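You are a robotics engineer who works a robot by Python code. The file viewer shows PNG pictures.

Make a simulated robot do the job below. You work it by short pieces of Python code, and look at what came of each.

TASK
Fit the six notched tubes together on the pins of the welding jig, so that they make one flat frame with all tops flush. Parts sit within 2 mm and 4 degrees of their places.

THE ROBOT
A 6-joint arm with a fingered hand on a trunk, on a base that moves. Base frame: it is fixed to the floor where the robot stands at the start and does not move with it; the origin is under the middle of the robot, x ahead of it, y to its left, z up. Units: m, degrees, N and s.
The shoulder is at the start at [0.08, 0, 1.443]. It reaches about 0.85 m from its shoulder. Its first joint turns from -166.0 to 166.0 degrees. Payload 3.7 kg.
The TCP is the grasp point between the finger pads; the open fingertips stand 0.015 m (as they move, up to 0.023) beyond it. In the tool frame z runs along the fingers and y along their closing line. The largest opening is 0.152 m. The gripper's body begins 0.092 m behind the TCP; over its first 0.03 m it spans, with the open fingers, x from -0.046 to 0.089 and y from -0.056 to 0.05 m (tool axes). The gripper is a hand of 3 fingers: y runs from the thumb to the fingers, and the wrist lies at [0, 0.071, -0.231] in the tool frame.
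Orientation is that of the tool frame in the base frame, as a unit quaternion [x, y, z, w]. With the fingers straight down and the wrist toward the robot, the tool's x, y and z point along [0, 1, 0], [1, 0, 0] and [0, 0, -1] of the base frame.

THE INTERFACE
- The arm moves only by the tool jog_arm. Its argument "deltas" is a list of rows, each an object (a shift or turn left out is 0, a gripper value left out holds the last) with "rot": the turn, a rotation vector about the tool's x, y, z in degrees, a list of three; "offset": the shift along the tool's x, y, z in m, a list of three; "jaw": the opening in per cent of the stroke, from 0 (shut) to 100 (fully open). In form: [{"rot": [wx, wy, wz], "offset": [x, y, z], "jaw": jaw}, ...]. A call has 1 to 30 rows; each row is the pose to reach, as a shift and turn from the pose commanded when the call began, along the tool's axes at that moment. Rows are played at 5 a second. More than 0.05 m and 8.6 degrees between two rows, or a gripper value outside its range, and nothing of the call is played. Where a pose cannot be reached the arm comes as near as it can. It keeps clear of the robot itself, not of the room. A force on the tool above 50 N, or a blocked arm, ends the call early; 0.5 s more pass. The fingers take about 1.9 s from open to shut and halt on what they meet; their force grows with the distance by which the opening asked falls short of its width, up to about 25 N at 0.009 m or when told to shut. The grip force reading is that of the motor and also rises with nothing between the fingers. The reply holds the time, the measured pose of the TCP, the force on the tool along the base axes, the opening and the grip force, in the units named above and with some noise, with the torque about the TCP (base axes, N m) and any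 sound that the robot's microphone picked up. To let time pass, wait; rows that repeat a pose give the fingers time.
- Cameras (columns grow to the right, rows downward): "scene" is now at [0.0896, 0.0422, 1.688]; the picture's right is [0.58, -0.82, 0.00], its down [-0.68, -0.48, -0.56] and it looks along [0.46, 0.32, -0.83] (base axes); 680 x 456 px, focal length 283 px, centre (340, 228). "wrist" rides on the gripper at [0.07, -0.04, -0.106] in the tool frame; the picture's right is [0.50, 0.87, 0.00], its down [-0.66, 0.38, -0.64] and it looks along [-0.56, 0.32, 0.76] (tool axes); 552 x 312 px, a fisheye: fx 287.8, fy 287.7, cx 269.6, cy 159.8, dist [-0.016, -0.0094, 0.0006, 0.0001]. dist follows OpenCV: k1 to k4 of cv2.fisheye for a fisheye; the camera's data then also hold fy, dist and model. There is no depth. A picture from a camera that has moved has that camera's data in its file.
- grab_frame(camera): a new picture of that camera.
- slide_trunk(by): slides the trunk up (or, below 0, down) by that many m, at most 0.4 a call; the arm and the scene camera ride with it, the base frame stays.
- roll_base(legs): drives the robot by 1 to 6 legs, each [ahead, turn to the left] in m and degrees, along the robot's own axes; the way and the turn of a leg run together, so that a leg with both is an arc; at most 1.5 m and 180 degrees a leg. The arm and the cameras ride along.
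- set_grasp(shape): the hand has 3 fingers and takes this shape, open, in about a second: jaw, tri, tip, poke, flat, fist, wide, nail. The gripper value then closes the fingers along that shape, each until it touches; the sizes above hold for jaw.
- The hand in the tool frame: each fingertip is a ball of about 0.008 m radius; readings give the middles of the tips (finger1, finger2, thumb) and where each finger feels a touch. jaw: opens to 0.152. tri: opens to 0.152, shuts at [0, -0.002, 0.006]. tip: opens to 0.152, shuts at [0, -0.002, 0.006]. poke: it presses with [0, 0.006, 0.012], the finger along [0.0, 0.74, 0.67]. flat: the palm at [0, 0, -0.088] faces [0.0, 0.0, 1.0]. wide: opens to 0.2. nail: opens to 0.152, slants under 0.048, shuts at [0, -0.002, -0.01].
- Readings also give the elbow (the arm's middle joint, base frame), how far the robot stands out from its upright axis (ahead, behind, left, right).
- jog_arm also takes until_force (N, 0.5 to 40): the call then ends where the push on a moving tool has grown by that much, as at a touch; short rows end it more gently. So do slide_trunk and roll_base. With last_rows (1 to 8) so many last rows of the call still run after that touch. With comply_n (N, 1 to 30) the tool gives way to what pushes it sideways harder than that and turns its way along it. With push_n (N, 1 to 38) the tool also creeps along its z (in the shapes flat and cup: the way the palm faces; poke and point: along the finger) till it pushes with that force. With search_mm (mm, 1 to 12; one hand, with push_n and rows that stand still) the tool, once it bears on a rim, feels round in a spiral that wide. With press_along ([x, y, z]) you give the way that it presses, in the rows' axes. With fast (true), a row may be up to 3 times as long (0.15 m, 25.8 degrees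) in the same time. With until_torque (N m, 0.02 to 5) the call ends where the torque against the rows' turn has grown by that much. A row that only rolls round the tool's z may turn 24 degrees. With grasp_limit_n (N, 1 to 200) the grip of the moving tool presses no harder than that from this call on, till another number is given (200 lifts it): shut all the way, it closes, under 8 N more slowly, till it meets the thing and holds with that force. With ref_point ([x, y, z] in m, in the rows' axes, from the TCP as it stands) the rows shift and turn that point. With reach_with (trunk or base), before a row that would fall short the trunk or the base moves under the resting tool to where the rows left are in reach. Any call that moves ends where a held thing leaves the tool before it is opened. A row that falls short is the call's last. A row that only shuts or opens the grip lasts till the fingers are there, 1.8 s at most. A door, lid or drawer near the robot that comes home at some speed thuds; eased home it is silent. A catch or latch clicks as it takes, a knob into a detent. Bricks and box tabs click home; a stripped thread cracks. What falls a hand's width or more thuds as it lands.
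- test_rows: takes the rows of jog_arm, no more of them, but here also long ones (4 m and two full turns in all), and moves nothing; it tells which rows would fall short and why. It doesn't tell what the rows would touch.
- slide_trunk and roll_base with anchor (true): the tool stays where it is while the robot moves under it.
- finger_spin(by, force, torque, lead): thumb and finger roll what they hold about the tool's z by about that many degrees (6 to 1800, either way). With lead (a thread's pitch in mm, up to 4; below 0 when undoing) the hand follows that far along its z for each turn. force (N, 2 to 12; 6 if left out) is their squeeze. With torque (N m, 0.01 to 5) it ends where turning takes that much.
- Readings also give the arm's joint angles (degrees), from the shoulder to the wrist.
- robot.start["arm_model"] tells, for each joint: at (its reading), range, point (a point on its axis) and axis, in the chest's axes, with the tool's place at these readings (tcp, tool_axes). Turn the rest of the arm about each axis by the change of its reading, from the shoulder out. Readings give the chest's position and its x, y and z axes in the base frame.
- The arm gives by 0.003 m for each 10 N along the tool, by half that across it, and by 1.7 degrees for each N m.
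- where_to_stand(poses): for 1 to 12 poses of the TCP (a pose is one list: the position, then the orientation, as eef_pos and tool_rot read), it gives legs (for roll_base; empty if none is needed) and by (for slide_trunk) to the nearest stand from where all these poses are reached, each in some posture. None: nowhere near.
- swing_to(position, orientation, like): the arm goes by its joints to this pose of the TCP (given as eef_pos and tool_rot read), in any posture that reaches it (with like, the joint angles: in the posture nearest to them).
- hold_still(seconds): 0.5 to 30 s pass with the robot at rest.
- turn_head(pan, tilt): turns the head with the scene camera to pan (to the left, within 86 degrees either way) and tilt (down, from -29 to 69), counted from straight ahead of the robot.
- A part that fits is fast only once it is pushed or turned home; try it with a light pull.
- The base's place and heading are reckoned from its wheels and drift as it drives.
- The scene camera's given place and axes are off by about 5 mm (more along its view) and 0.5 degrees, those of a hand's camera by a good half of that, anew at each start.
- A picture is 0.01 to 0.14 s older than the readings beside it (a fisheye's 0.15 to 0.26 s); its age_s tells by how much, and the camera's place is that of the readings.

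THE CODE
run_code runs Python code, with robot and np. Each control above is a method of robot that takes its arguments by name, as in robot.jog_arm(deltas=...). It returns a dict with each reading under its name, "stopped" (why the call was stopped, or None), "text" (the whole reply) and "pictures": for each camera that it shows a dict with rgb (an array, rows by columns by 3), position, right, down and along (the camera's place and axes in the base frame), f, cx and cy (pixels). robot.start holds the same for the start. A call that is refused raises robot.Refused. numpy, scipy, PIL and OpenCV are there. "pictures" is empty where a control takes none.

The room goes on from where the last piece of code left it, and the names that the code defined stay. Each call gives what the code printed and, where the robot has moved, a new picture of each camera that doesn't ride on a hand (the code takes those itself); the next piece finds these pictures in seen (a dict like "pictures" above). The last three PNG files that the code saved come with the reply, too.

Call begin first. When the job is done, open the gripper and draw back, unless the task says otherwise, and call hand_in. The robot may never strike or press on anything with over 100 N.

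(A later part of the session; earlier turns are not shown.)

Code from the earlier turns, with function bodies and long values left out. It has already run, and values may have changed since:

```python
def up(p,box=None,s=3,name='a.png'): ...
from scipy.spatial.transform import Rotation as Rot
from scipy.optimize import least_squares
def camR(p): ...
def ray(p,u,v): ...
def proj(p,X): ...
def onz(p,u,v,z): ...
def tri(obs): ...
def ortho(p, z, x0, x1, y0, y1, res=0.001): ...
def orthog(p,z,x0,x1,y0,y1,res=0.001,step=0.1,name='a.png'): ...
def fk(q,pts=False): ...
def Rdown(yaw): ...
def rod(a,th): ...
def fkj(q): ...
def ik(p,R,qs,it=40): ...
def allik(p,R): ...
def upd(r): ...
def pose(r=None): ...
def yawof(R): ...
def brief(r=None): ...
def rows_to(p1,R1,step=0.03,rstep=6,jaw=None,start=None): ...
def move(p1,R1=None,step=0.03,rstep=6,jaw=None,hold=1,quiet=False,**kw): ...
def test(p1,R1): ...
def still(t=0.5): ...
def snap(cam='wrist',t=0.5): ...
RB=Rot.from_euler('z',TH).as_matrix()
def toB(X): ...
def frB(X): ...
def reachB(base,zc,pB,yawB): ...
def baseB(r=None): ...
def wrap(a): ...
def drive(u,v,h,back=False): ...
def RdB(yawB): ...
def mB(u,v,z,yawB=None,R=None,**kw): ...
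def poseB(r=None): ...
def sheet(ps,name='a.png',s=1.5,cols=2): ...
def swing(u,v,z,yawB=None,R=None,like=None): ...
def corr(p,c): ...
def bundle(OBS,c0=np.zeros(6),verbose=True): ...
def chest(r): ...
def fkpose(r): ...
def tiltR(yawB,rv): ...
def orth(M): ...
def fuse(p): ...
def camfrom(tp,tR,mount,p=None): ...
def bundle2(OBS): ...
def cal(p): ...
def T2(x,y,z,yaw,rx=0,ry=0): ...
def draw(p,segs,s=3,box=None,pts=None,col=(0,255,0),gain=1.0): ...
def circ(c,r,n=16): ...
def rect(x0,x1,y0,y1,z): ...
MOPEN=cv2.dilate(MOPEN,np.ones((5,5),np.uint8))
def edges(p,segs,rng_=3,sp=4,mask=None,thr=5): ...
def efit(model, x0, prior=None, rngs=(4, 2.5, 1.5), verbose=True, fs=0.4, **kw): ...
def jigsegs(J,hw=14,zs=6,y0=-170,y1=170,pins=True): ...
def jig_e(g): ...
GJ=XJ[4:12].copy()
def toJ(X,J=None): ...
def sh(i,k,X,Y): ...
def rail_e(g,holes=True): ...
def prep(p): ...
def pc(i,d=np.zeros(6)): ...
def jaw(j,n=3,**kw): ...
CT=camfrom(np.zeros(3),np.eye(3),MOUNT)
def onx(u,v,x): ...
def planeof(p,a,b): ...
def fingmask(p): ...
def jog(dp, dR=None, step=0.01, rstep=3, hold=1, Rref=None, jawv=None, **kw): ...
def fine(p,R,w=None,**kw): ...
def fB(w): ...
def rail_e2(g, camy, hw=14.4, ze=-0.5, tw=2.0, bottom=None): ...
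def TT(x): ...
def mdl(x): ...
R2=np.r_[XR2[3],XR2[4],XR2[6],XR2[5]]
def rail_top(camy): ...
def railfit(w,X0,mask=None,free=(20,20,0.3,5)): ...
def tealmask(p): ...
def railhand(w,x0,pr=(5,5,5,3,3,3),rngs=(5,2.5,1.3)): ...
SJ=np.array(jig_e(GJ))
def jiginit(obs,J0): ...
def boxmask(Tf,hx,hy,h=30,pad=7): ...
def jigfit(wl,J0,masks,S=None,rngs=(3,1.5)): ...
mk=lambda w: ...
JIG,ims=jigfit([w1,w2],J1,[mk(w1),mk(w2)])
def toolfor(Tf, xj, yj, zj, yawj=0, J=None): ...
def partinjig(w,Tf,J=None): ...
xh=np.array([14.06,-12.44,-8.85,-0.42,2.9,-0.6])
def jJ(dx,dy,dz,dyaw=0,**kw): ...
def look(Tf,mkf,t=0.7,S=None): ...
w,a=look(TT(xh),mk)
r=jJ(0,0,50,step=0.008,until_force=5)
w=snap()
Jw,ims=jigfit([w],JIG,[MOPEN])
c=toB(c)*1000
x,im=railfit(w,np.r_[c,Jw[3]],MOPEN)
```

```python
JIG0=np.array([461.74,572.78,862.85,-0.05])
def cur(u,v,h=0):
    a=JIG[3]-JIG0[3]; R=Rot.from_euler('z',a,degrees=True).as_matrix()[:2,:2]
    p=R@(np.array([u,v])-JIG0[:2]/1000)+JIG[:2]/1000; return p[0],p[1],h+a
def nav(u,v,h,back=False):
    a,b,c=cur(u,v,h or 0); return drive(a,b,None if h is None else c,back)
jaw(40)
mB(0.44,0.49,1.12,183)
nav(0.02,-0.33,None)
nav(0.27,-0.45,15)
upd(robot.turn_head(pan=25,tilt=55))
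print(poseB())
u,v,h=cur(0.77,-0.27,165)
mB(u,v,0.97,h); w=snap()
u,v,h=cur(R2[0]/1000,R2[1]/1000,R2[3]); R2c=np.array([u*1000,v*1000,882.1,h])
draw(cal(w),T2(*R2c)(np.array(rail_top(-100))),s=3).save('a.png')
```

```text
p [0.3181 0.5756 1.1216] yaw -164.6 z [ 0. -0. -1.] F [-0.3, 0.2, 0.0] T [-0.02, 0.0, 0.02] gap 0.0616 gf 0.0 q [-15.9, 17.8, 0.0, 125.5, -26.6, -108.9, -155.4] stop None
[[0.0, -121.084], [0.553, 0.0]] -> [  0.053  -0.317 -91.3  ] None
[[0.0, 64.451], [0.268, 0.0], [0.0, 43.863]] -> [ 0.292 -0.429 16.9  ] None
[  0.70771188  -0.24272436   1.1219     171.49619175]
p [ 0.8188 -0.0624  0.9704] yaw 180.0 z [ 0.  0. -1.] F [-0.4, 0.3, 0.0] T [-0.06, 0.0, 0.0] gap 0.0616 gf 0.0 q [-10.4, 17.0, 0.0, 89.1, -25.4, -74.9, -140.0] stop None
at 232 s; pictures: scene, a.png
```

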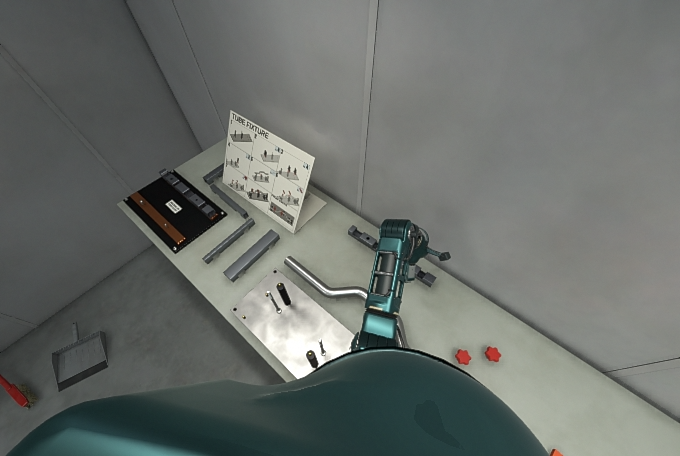

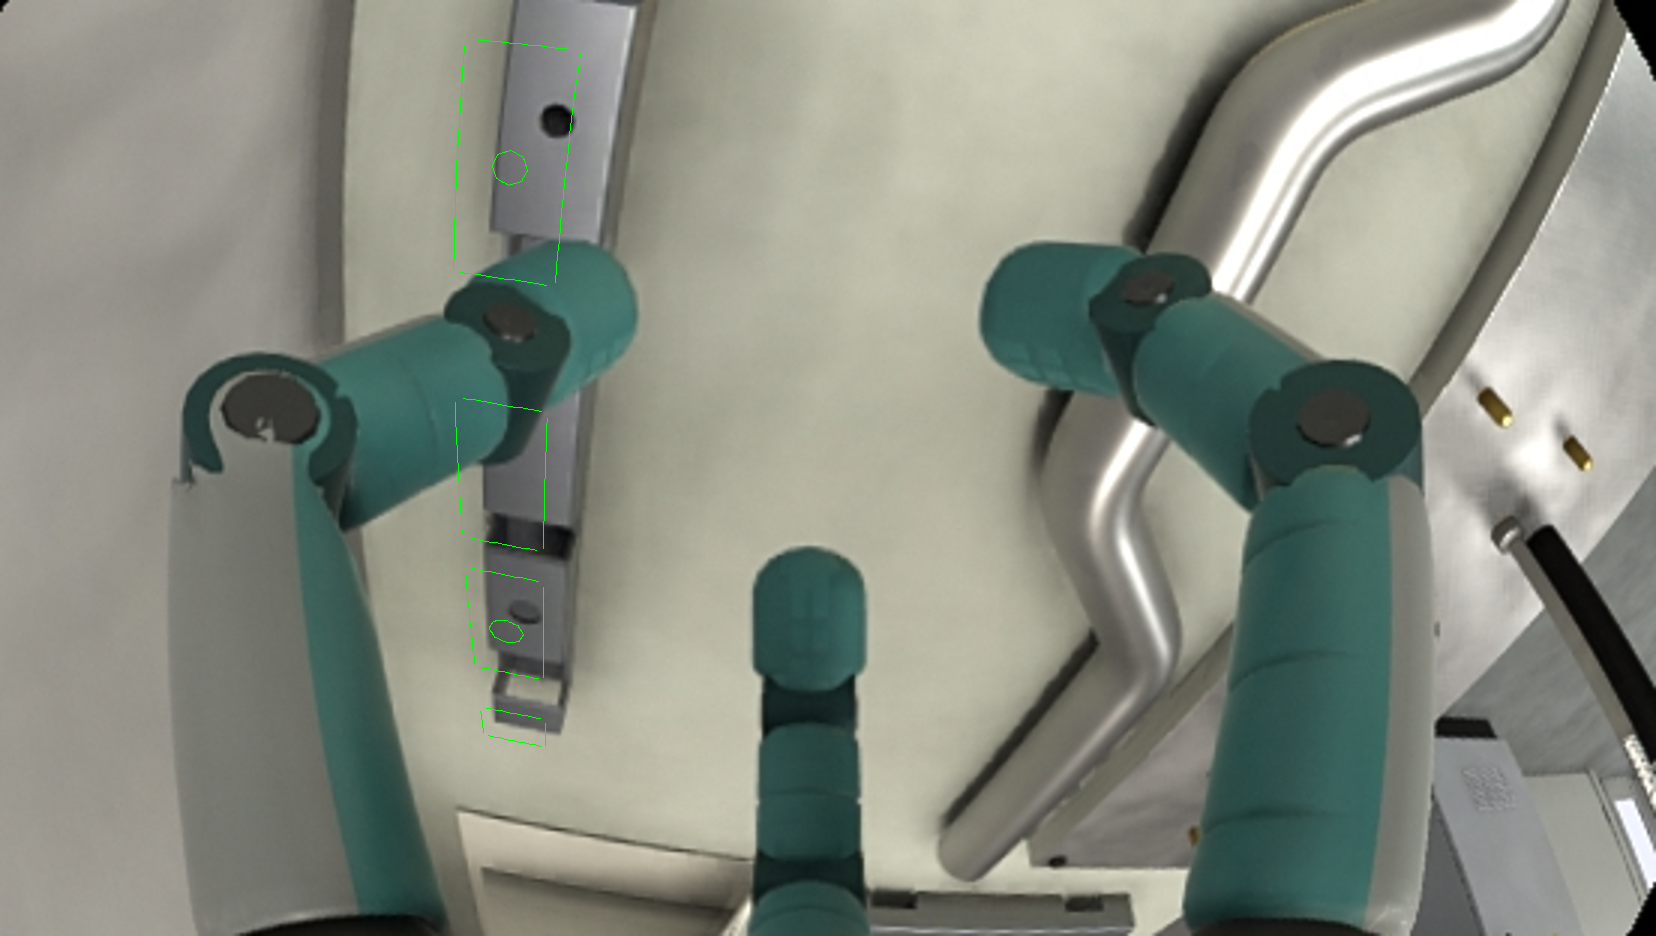

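```python
c=cal(w); hs=toB(onz(c,557/3,120/3,0.882))*1000; hb=toB(onz(c,524/3,611/3,0.882))*1000; d=hb-hs
R2c=np.r_[(hs+d*83/175)[:2],882.1,np.degrees(np.arctan2(-d[0],d[1]))]; print(R2c,np.linalg.norm(d))
R2c,im=railfit(w,R2c)
Rr=Rot.from_euler('z',R2c[3],degrees=True).as_matrix()
print('table back edge in rail frame',[((toB(onz(c,u/3,v/3,0.852))*1000-R2c[:3])@Rr).round() for u,v in [(353,20),(343,290),(366,580)]])
G=T2(*R2c)([-9,12,0]); Rg=RdB(180+R2c[3])
print(test(np.r_[G[:2],0.87],Rg))
G0=T2(*R2c)([-20,12,0])
move(np.r_[G0[:2],0.93],Rg,step=0.01,rstep=2,until_force=5); w=snap(); R2c,im=railfit(w,R2c); im.save('a.png'); print(fB(w),w['r']['stands out'])
```

```text
[ 843.88737388 -167.77457292  882.1           3.43792193] 175.3328344319617
n 99 mad 0.19 x [ 844.39 -168.27  882.76    3.43] sd [0.11 0.37 0.36 0.06]
table back edge in rail frame [array([ 71., -95., -31.]), array([ 73.,  -7., -31.]), array([ 78., 132., -31.])]
every row is in reach
fingertips at the last pose, as now bent (base frame): [[0.839, -0.003, 0.863], [0.821, 0.061, 0.863], [0.886, 0.045, 0.863]]
p [0.8386 0.0307 0.9292] yaw -163.9 z [ 0.003  0.    -1.   ] F [0.1, -0.2, -0.2] T [-0.02, -0.03, -0.01] gap 0.0616 gf 0.0 q [-15.7, 29.5, 0.0, 60.0, -22.6, -55.4, -143.5] stop None
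n 101 mad 0.12 x [ 844.09 -167.99  882.2     3.5 ] sd [0.09 0.2  0.24 0.07]
[ 824.32 -156.04  929.9  -176.71    0.1    -0.07] [0.67, 0.268, 0.304, 0.304]
at 237 s; pictures: scene, a.png
```

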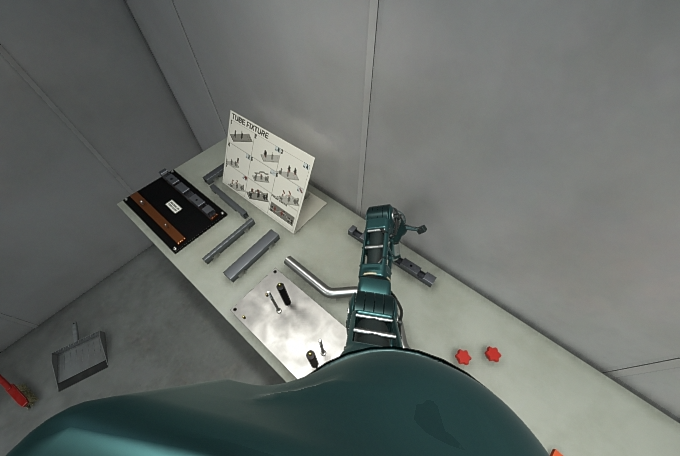

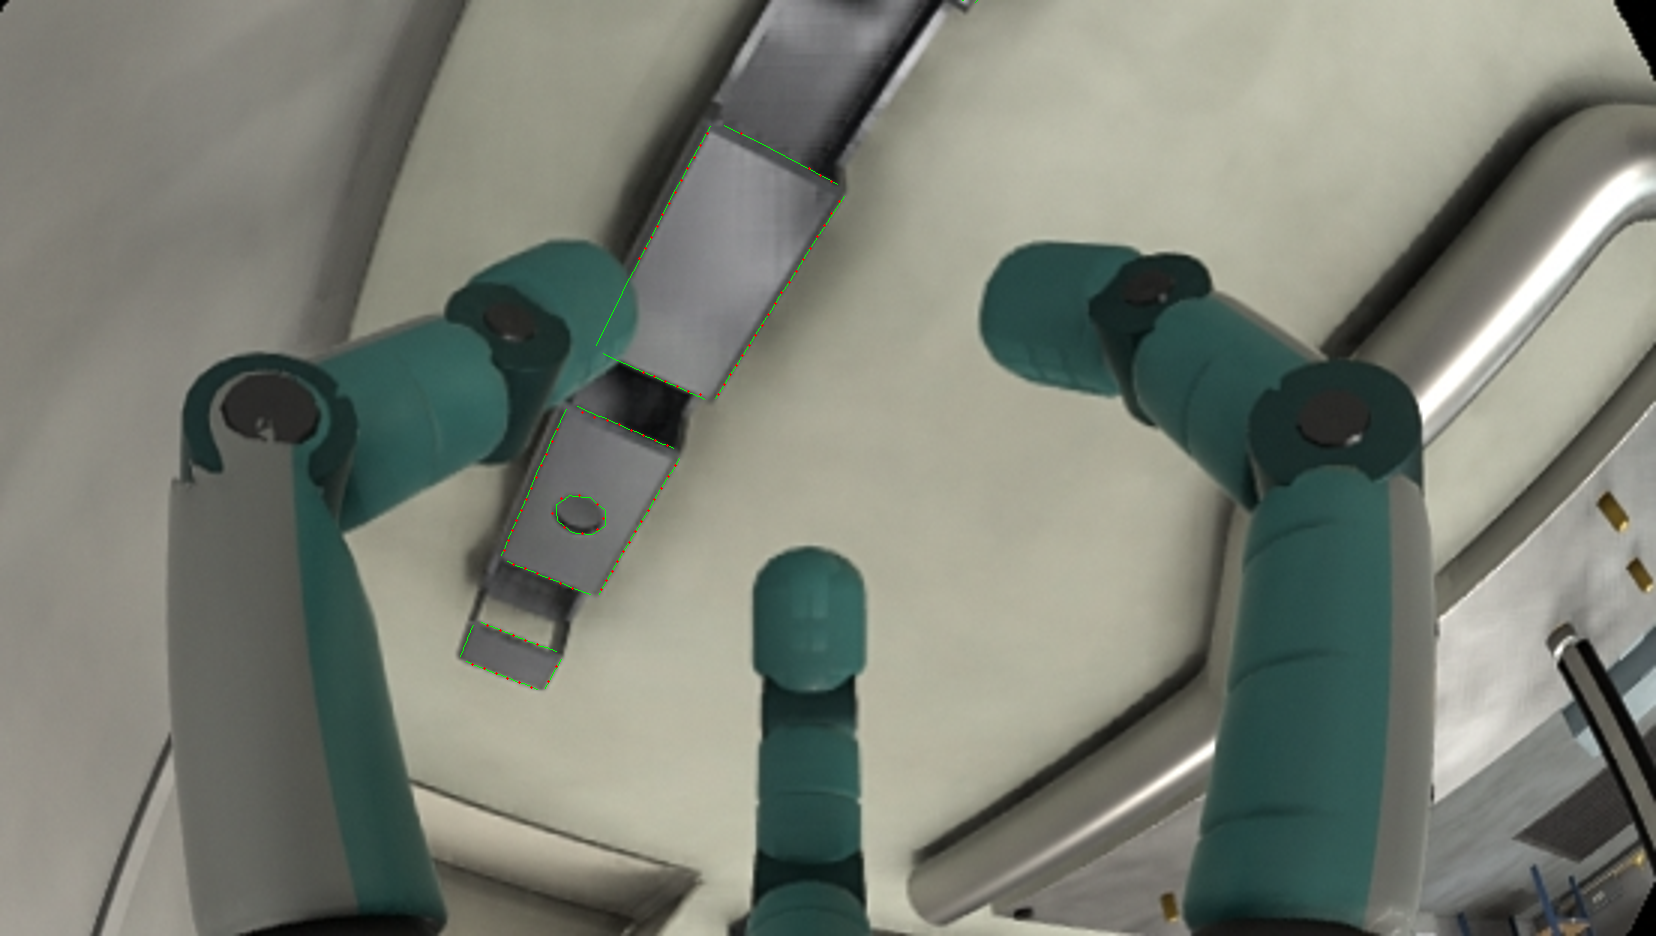

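```python
G=T2(*R2c)([-9,12,0]); Rg=RdB(180+R2c[3])
fine(np.r_[G[:2],0.935],Rg,w,step=0.004,until_force=4)
upd(robot.slide_trunk(by=-0.03)); w=snap(); x,im=railfit(w,R2c); print(fB(w),toB(G)*1000)
if np.abs(x-R2c)[:2].max()<2.5 and 'ok':
    G=T2(*x)([-9,12,0])
    r=fine(np.r_[G[:2],0.8705],Rg,w,step=0.005,until_force=5); brief(r)
    wa=snap(); print(fB(wa)); x,im=railfit(wa,x)
im.save('a.png')
```

```text
n 137 mad 0.24 x [ 844.1  -167.54  881.82    3.56] sd [0.08 0.08 0.14 0.05]
[ 833.81 -156.11  904.92 -176.74    0.14   -0.07] [ 834.37837772 -156.56412275  882.20099505]
p [0.849  0.0305 0.8701] yaw -163.5 z [-0.004  0.001 -1.   ] F [0.1, 1.1, 0.4] T [-0.02, -0.01, -0.01] gap 0.0616 gf 0.1 q [-14.7, 33.6, 0.0, 45.5, -25.0, -45.5, -139.6] stop None
[ 834.72 -157.18  870.71 -176.43   -0.08    0.12]
n 158 mad 0.28 x [ 844.33 -168.38  881.89    3.62] sd [0.07 0.04 0.09 0.05]
at 242 s; pictures: scene, a.png
```

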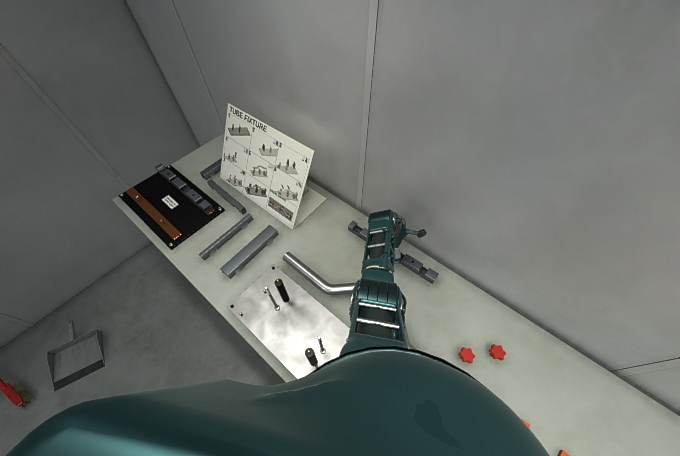

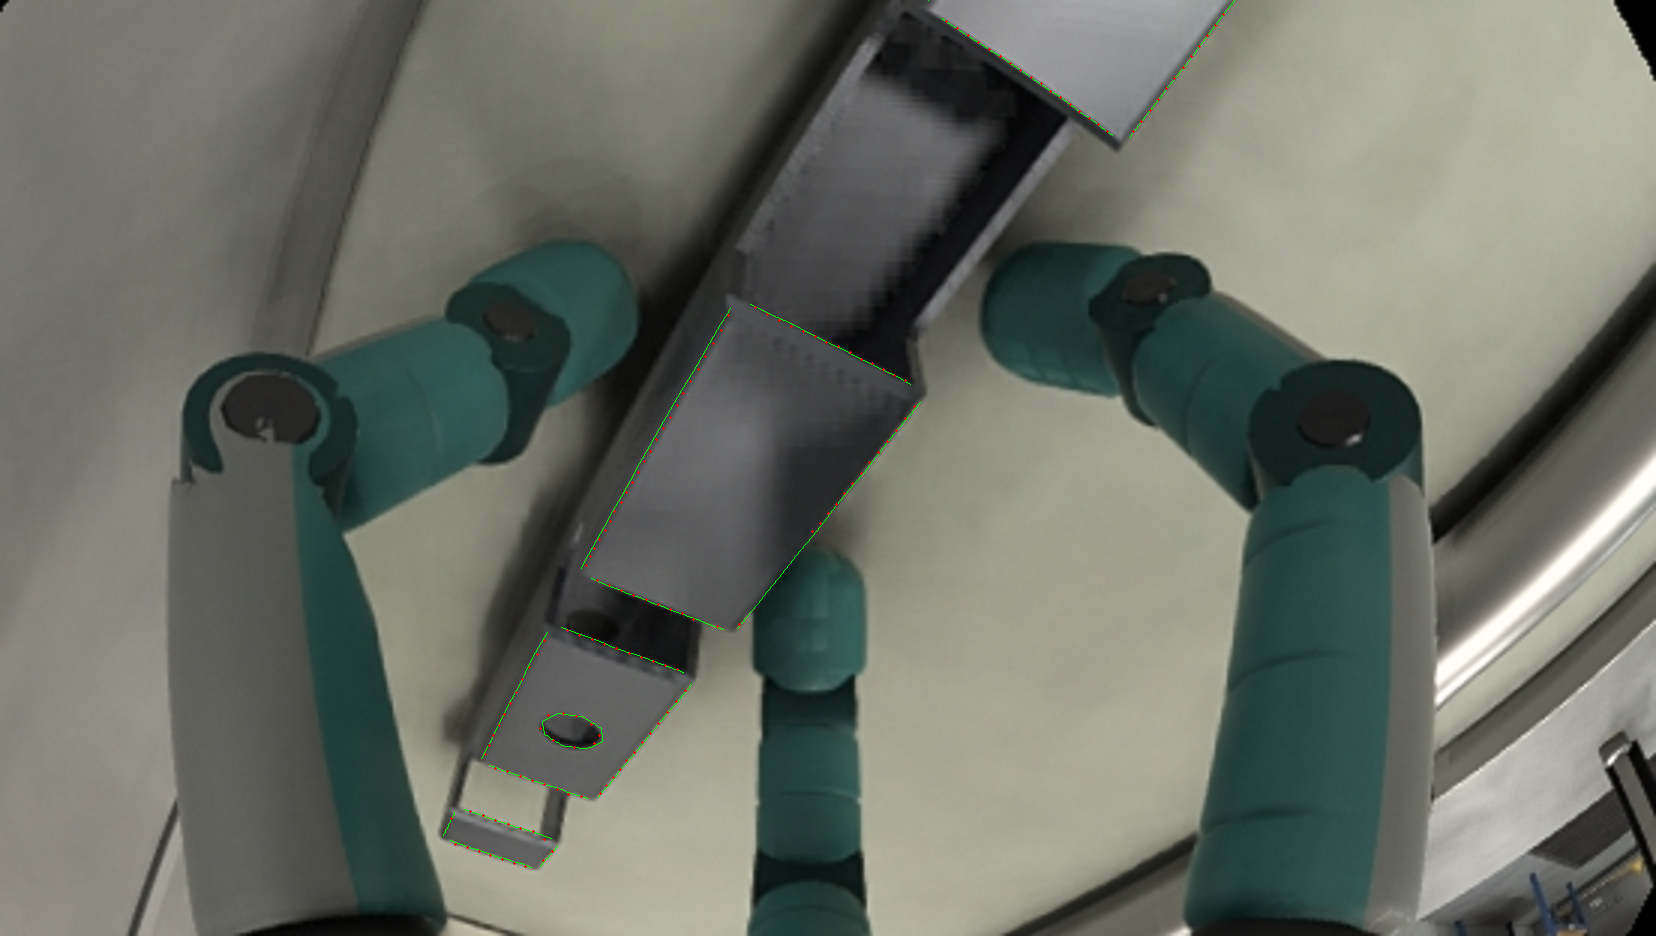

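```python
jaw(32,2); r=jaw(0,6); brief(r); print(r['fingertips'],r.get('touch'))
wb=snap(); xh0,im0=railhand(wb,[11,-12.5,-11.2,0,0,0])
r=jog(frB([-0.003,0,0.025]),step=0.004); wc=snap(t=1.0); print(wc['r']['mean force'],wc['r']['wrist_torque'])
xh,im1=railhand(wc,xh0+[0,0,0.8,0,1,0]); im1.save('a.png')
```

```text
p [0.8487 0.0306 0.87  ] yaw -163.6 z [ 0. -0. -1.] F [-1.1, 0.0, 0.1] T [0.0, -0.02, 0.01] gap 0.0371 gf 25.0 q [-14.8, 33.5, 0.0, 45.6, -25.1, -45.5, -139.5] stop None
[[0.0103, 0.0052, 0.0006], [-0.0086, 0.005, 0.0024], [-0.0001, -0.0346, 0.0058]] [[0.0098, 0.0003, 0.0062], [-0.0092, -0.0001, 0.008], [0.0001, -0.0304, 0.0063]]
n 169 mad 0.29 x [ 12.34 -15.03 -11.85   0.26   0.03   2.33] sd [0.07 0.08 0.15 0.06 0.08 0.23]
[0.22, -0.05, -4.79] [0.05, 0.11, -0.02]
n 206 mad 0.34 x [ 13.25 -14.98 -10.31  -0.56   3.64   3.25] sd [0.06 0.09 0.16 0.04 0.09 0.25]
at 249 s; pictures: scene, a.png
```

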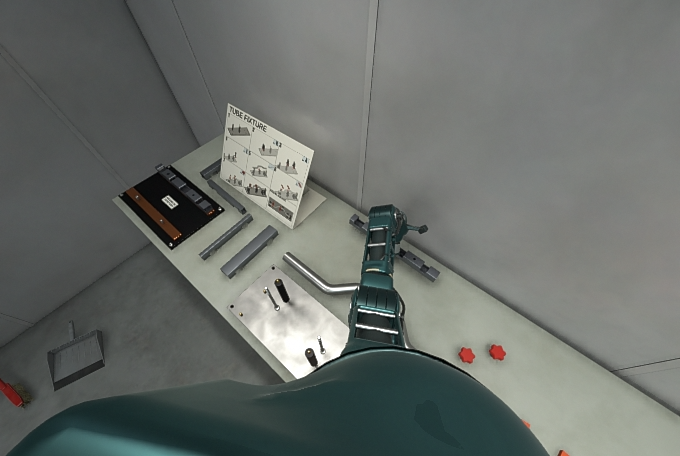

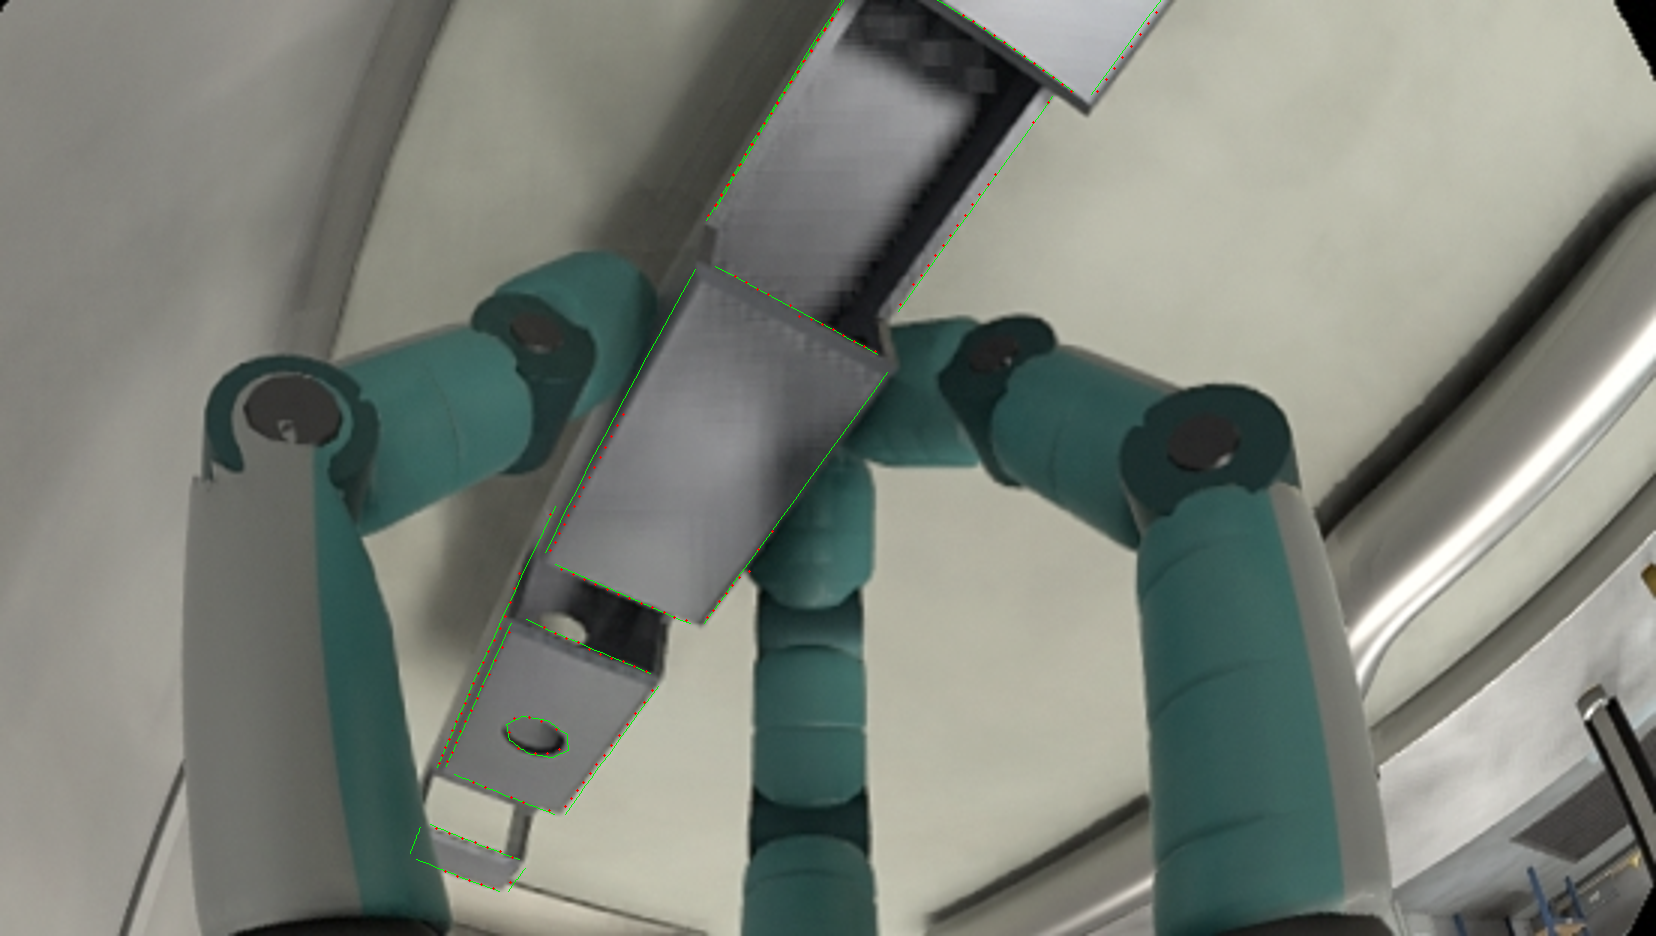

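```python
r=jog([0,0,-0.0245],step=0.002,until_force=9); brief(r)
jaw(0,3,grasp_limit_n=4); jaw(42,3); w=snap()
c=toB(fuse(w)[0]+fuse(w)[1]@TT(xh0).t)*1000
x,im=railfit(w,np.r_[c[:2],882.1,R2c[3]]); print(fB(w))
G=T2(*x)([-9.5,-1,0]); Rg=RdB(180+x[3]); print(toB(G)*1000)
r=fine(np.r_[G[:2],0.8695],Rg,w,step=0.003,until_force=4); brief(r)
w=snap(); x,im=railfit(w,x); print(fB(w)); im.save('a.png')
```

```text
p [0.8453 0.0322 0.871 ] yaw -163.5 z [-0.005 -0.004 -1.   ] F [0.3, -0.1, -3.9] T [-0.11, 0.02, 0.01] gap 0.0387 gf 25.0 q [-15.1, 32.8, 0.0, 47.1, -24.9, -46.5, -139.8] stop None
n 151 mad 0.22 x [ 844.49 -166.58  881.24    0.32] sd [0.06 0.05 0.09 0.04]
[ 831.45 -156.6   870.06 -176.45   -0.11    0.07]
[ 834.99315632 -167.62822566  881.23725323]
p [0.8512 0.0226 0.8702] yaw -166.8 z [-0.004  0.001 -1.   ] F [-0.3, 0.2, 0.3] T [0.01, 0.02, -0.05] gap 0.0631 gf 0.0 q [-14.0, 32.5, 0.0, 47.5, -26.0, -47.3, -137.4] stop None
n 148 mad 0.19 x [ 844.38 -166.25  881.52    0.22] sd [0.06 0.06 0.09 0.04]
[ 834.92 -167.26  870.24 -179.51   -0.13    0.04]
at 258 s; pictures: scene, a.png
```

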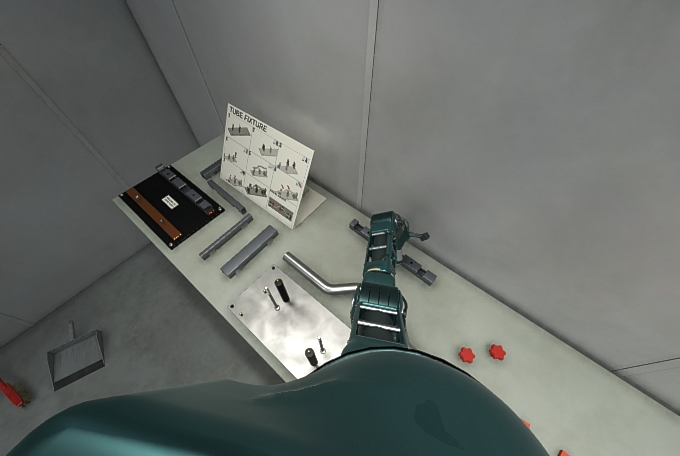

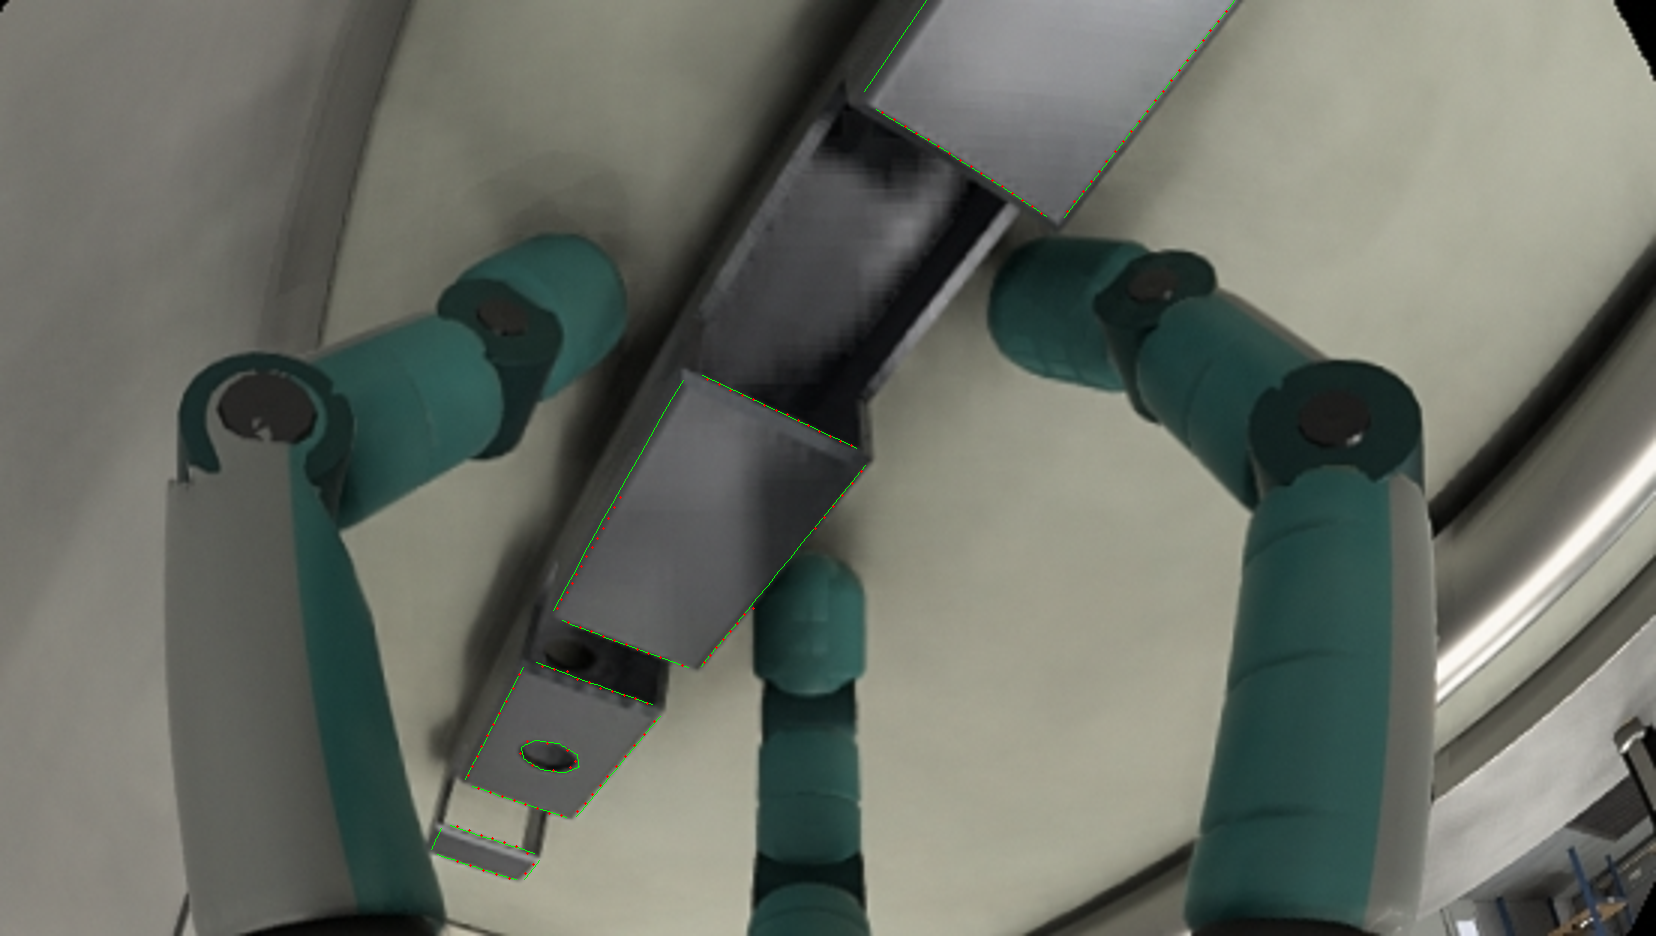

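```python
jaw(34,2,grasp_limit_n=200)
for j in (28,25,22,19,16):
    r=jaw(j,4); print(j,r['finger_gap'],r['grasp_force'],r['fingertips'],r.get('touch'))
    if r['grasp_force']>19 or abs(r['fingertips'][0][0])<0.0165: break
```

```text
28 0.0425 1.1 [[0.0236, 0.0138, 0.0064], [-0.0245, 0.0145, 0.0057], [0.0003, -0.0314, 0.007]] [None, None, [-0.0009, -0.0239, 0.0059]]
25 0.0398 7.2 [[0.0197, 0.0105, 0.0038], [-0.0192, 0.0109, 0.0055], [0.0, -0.0294, 0.0061]] [[0.0197, 0.0047, 0.0057], [-0.0195, 0.0051, 0.0041], [-0.0004, -0.0253, 0.0059]]
22 0.0399 18.3 [[0.017, 0.0099, 0.003], [-0.0167, 0.0102, 0.0036], [-0.0003, -0.0304, 0.0059]] [[0.0173, 0.0031, 0.0049], [-0.018, 0.0034, 0.0048], [-0.0004, -0.0254, 0.0056]]
19 0.0402 25.0 [[0.017, 0.0099, 0.003], [-0.0167, 0.0102, 0.0036], [-0.0003, -0.0304, 0.0059]] [[0.0169, 0.0035, 0.0058], [-0.0176, 0.0043, 0.0056], [0.0006, -0.0261, 0.0061]]
at 266 s; pictures: scene
```

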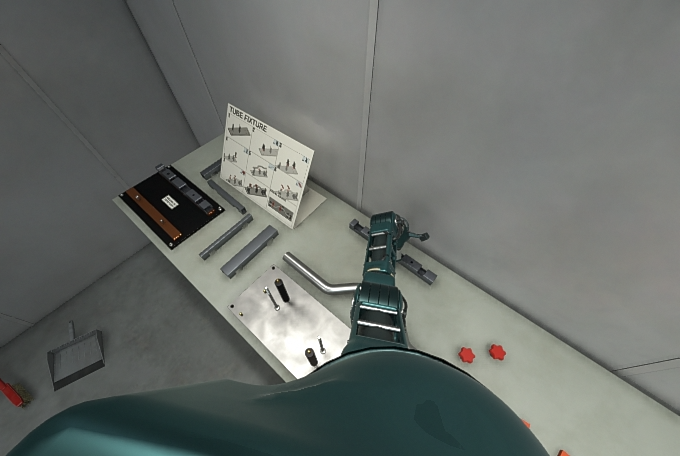

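```python
wb=snap(); xh0,im0=railhand(wb,[-1,-10.8,-11.7,0,0,0],pr=(5,5,5,3,3,0.3),rngs=(3,2,1.3))
r=jog(frB([-0.003,0,0.025]),step=0.004); wc=snap(t=1.0); print(wc['r']['mean force'],wc['r']['wrist_torque'],wc['r']['fingertips'])
xh,im1=railhand(wc,xh0+[0,0,0.5,0,0,0],rngs=(3,2,1.3)); im1.save('a.png')
```

```text
n 237 mad 0.18 x [ -0.93 -10.34 -12.49  -0.24   0.02  -1.28] sd [0.07 0.06 0.13 0.04 0.07 0.14]
[-0.21, -0.1, -4.98] [0.0, 0.06, -0.01] [[0.017, 0.0099, 0.003], [-0.0167, 0.0102, 0.0036], [-0.0003, -0.0304, 0.0059]]
n 236 mad 0.16 x [ -0.85 -10.43 -12.4   -0.21   0.18  -1.26] sd [0.07 0.07 0.13 0.04 0.07 0.14]
at 270 s; pictures: scene, a.png
```

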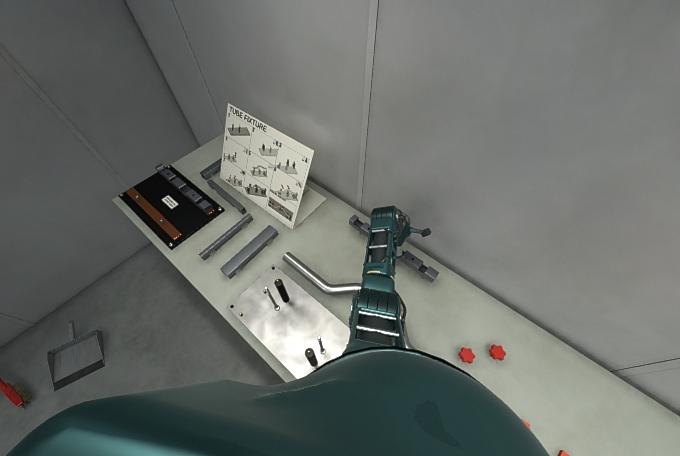

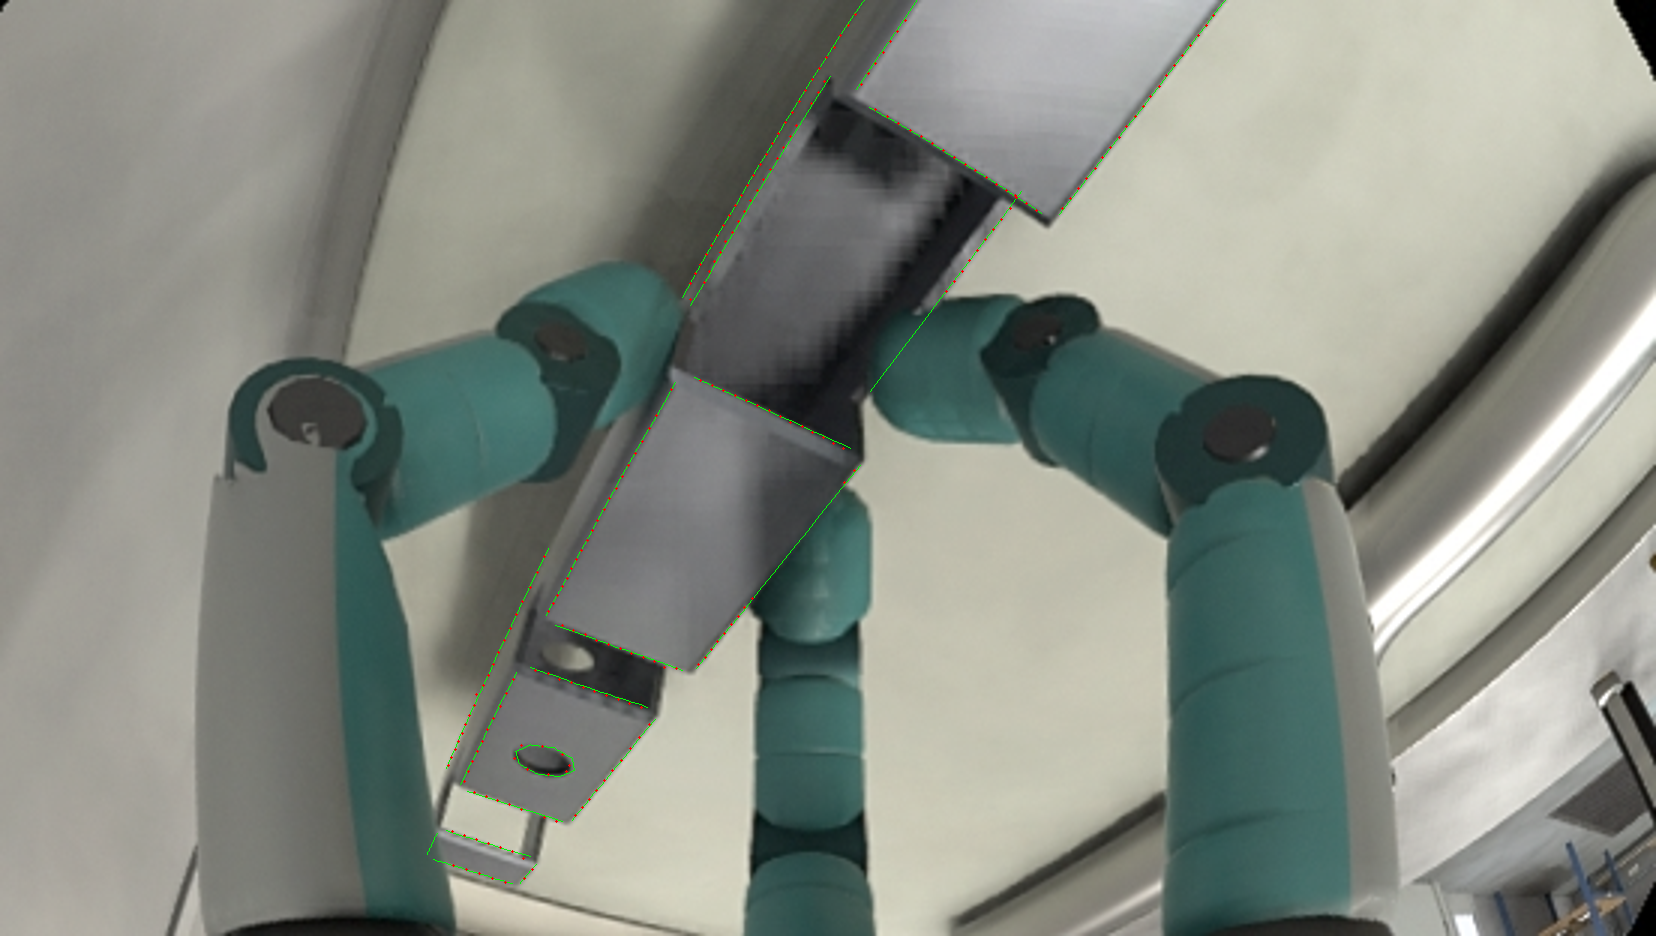

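```python
b=poseB(); mB(b[0]-0.04,b[1]-0.02,0.99,step=0.012)
upd(robot.slide_trunk(by=0.03))
mB(0.72,-0.24,1.115,180,step=0.012,rstep=2)
nav(0.013,-0.328,None,back=True)
nav(0.06,0.22,30,back=True)
brief(); print(poseB())
upd(robot.turn_head(pan=0,tilt=55))
u,v,h=cur(0.47,0.50,180)
mB(u,v,0.99,h,step=0.012,rstep=2); w1=snap()
xh,im=railhand(w1,xh,rngs=(3,2,1.3))
draw(cal(w1),T2(*JIG)(SJ),s=3).save('a.png')
```

```text
p [ 0.8119 -0.0066  0.9885] yaw -166.7 z [-0.004  0.001 -1.   ] F [0.2, 0.5, -5.3] T [0.01, 0.04, 0.01] gap 0.041 gf 25.2 q [-14.8, 22.6, 0.0, 90.9, -19.6, -78.6, -151.0] stop None
p [ 0.7544 -0.074   1.1142] yaw -166.9 z [-0.001 -0.002 -1.   ] F [-0.5, 1.1, -3.8] T [0.02, 0.07, 0.03] gap 0.0405 gf 24.7 q [-13.8, 17.9, 0.0, 123.8, -19.6, -104.9, -161.0] stop None
[[0.0, -38.589], [-0.281, 0.0]] -> [  0.026  -0.325 -21.7  ] None
[[0.0, -71.691], [-0.55, 0.0], [0.0, 125.406]] -> [ 0.058  0.213 32.1  ] None
p [0.2966 0.5939 1.1162] yaw -151.6 z [-0.003 -0.001 -1.   ] F [1.2, 0.4, -4.9] T [-0.01, 0.09, 0.01] gap 0.0406 gf 24.6 q [-13.7, 17.8, 0.0, 123.9, -19.6, -105.0, -161.0] stop None
[   0.42080695    0.51342992    1.1162     -164.39337332]
p [0.3319 0.606  0.9883] yaw -165.2 z [ 0. -0. -1.] F [-1.0, -0.1, -5.6] T [-0.04, 0.08, -0.01] gap 0.0406 gf 24.9 q [-12.1, 13.0, 0.0, 99.5, -26.0, -81.6, -140.9] stop None
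n 118 mad 0.26 x [  0.33 -11.7  -15.46   0.09  -0.11  -2.28] sd [0.13 0.11 0.24 0.05 0.15 0.25]
at 298 s; pictures: scene, a.png
```

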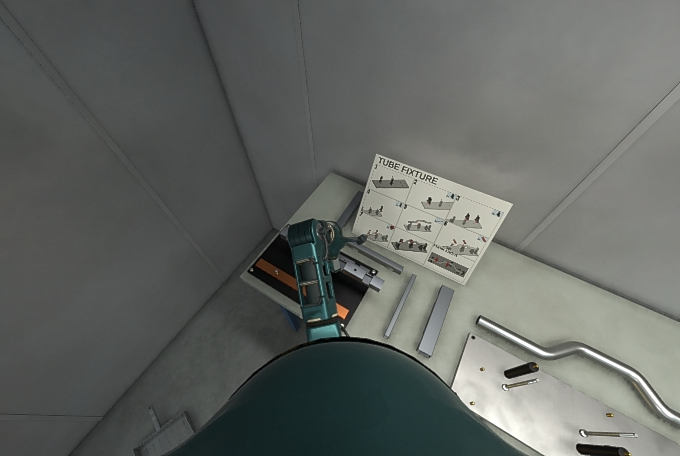

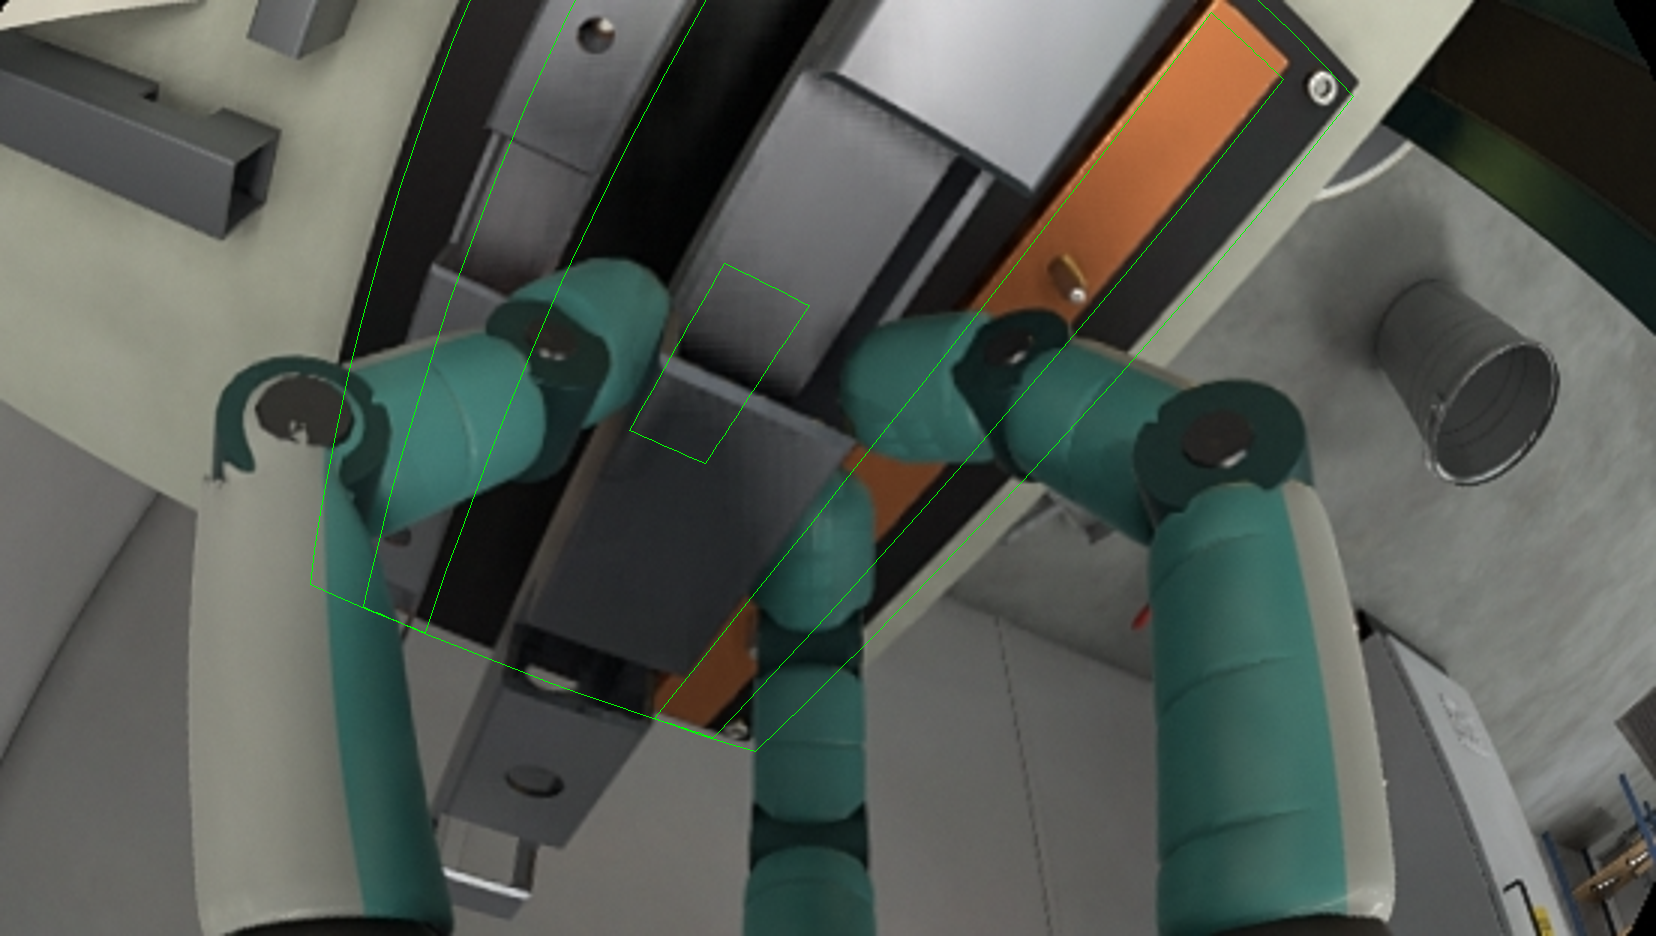

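```python
print(w1['r']['fingertips'],w1['r'].get('touch'))
def handinit(obs,x0,pr=(5,5,5,3,3,1.5)):
    f=lambda x:np.r_[np.concatenate([proj(CT,TT(x)(P))-[u,v] for P,u,v in obs]),(x-x0)/np.array(pr)*0.7]
    s=least_squares(f,x0); print(s.x.round(2),np.abs(s.fun).max()); return s.x
x0=handinit([((0,92,0),533/3,782/3),((-14.3,45.85,0),686/3,673/3),((14.3,45.85,0),527/3,623/3),((-14.3,-52,0),1031/3,184/3),((14.3,-52,0),836/3,70/3),((-14.3,118.2,0),564/3,847/3),((-14.3,169.7,0),512/3,920/3)],np.array([-0.85,-10.4,-12.4,-0.2,0.2,-1.2]))
xh,im=railhand(w1,x0,rngs=(3,2,1.3)); im.save('a.png')
J1=jiginit([(w1,'Snr',1322/3,88/3),(w1,'Pnr',1077/3,295/3),(w1,'Snl',736/3,731/3)],JIG)
SJ2=np.array([s for k,s in enumerate(jig_e(GJ)) if not 4<=k<8])
JIG,ims=jigfit([w1],J1,[mk(w1)],S=SJ2); ims[0].save('b.png')
```

```text
[[0.0118, 0.0071, 0.0015], [-0.0127, 0.0063, 0.0015], [0.0002, -0.0321, 0.0062]] [[0.0119, 0.0019, 0.0083], [-0.0123, 0.0018, 0.0044], [0.0005, -0.0281, 0.0065]]
[  0.22 -12.52 -10.72   0.13   5.1   -3.31] 1.3586852031320689
n 213 mad 0.13 x [  0.31 -12.58 -11.98   0.27   4.48  -2.9 ] sd [0.06 0.07 0.13 0.03 0.08 0.17]
[451.59 584.5    0.95] 0.7880610675424293
n 152 mad 0.09 x [451.98 584.44 862.56   0.99] sd [0.08 0.15 0.14 0.05]
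at 298 s; pictures: a.png, b.png
```

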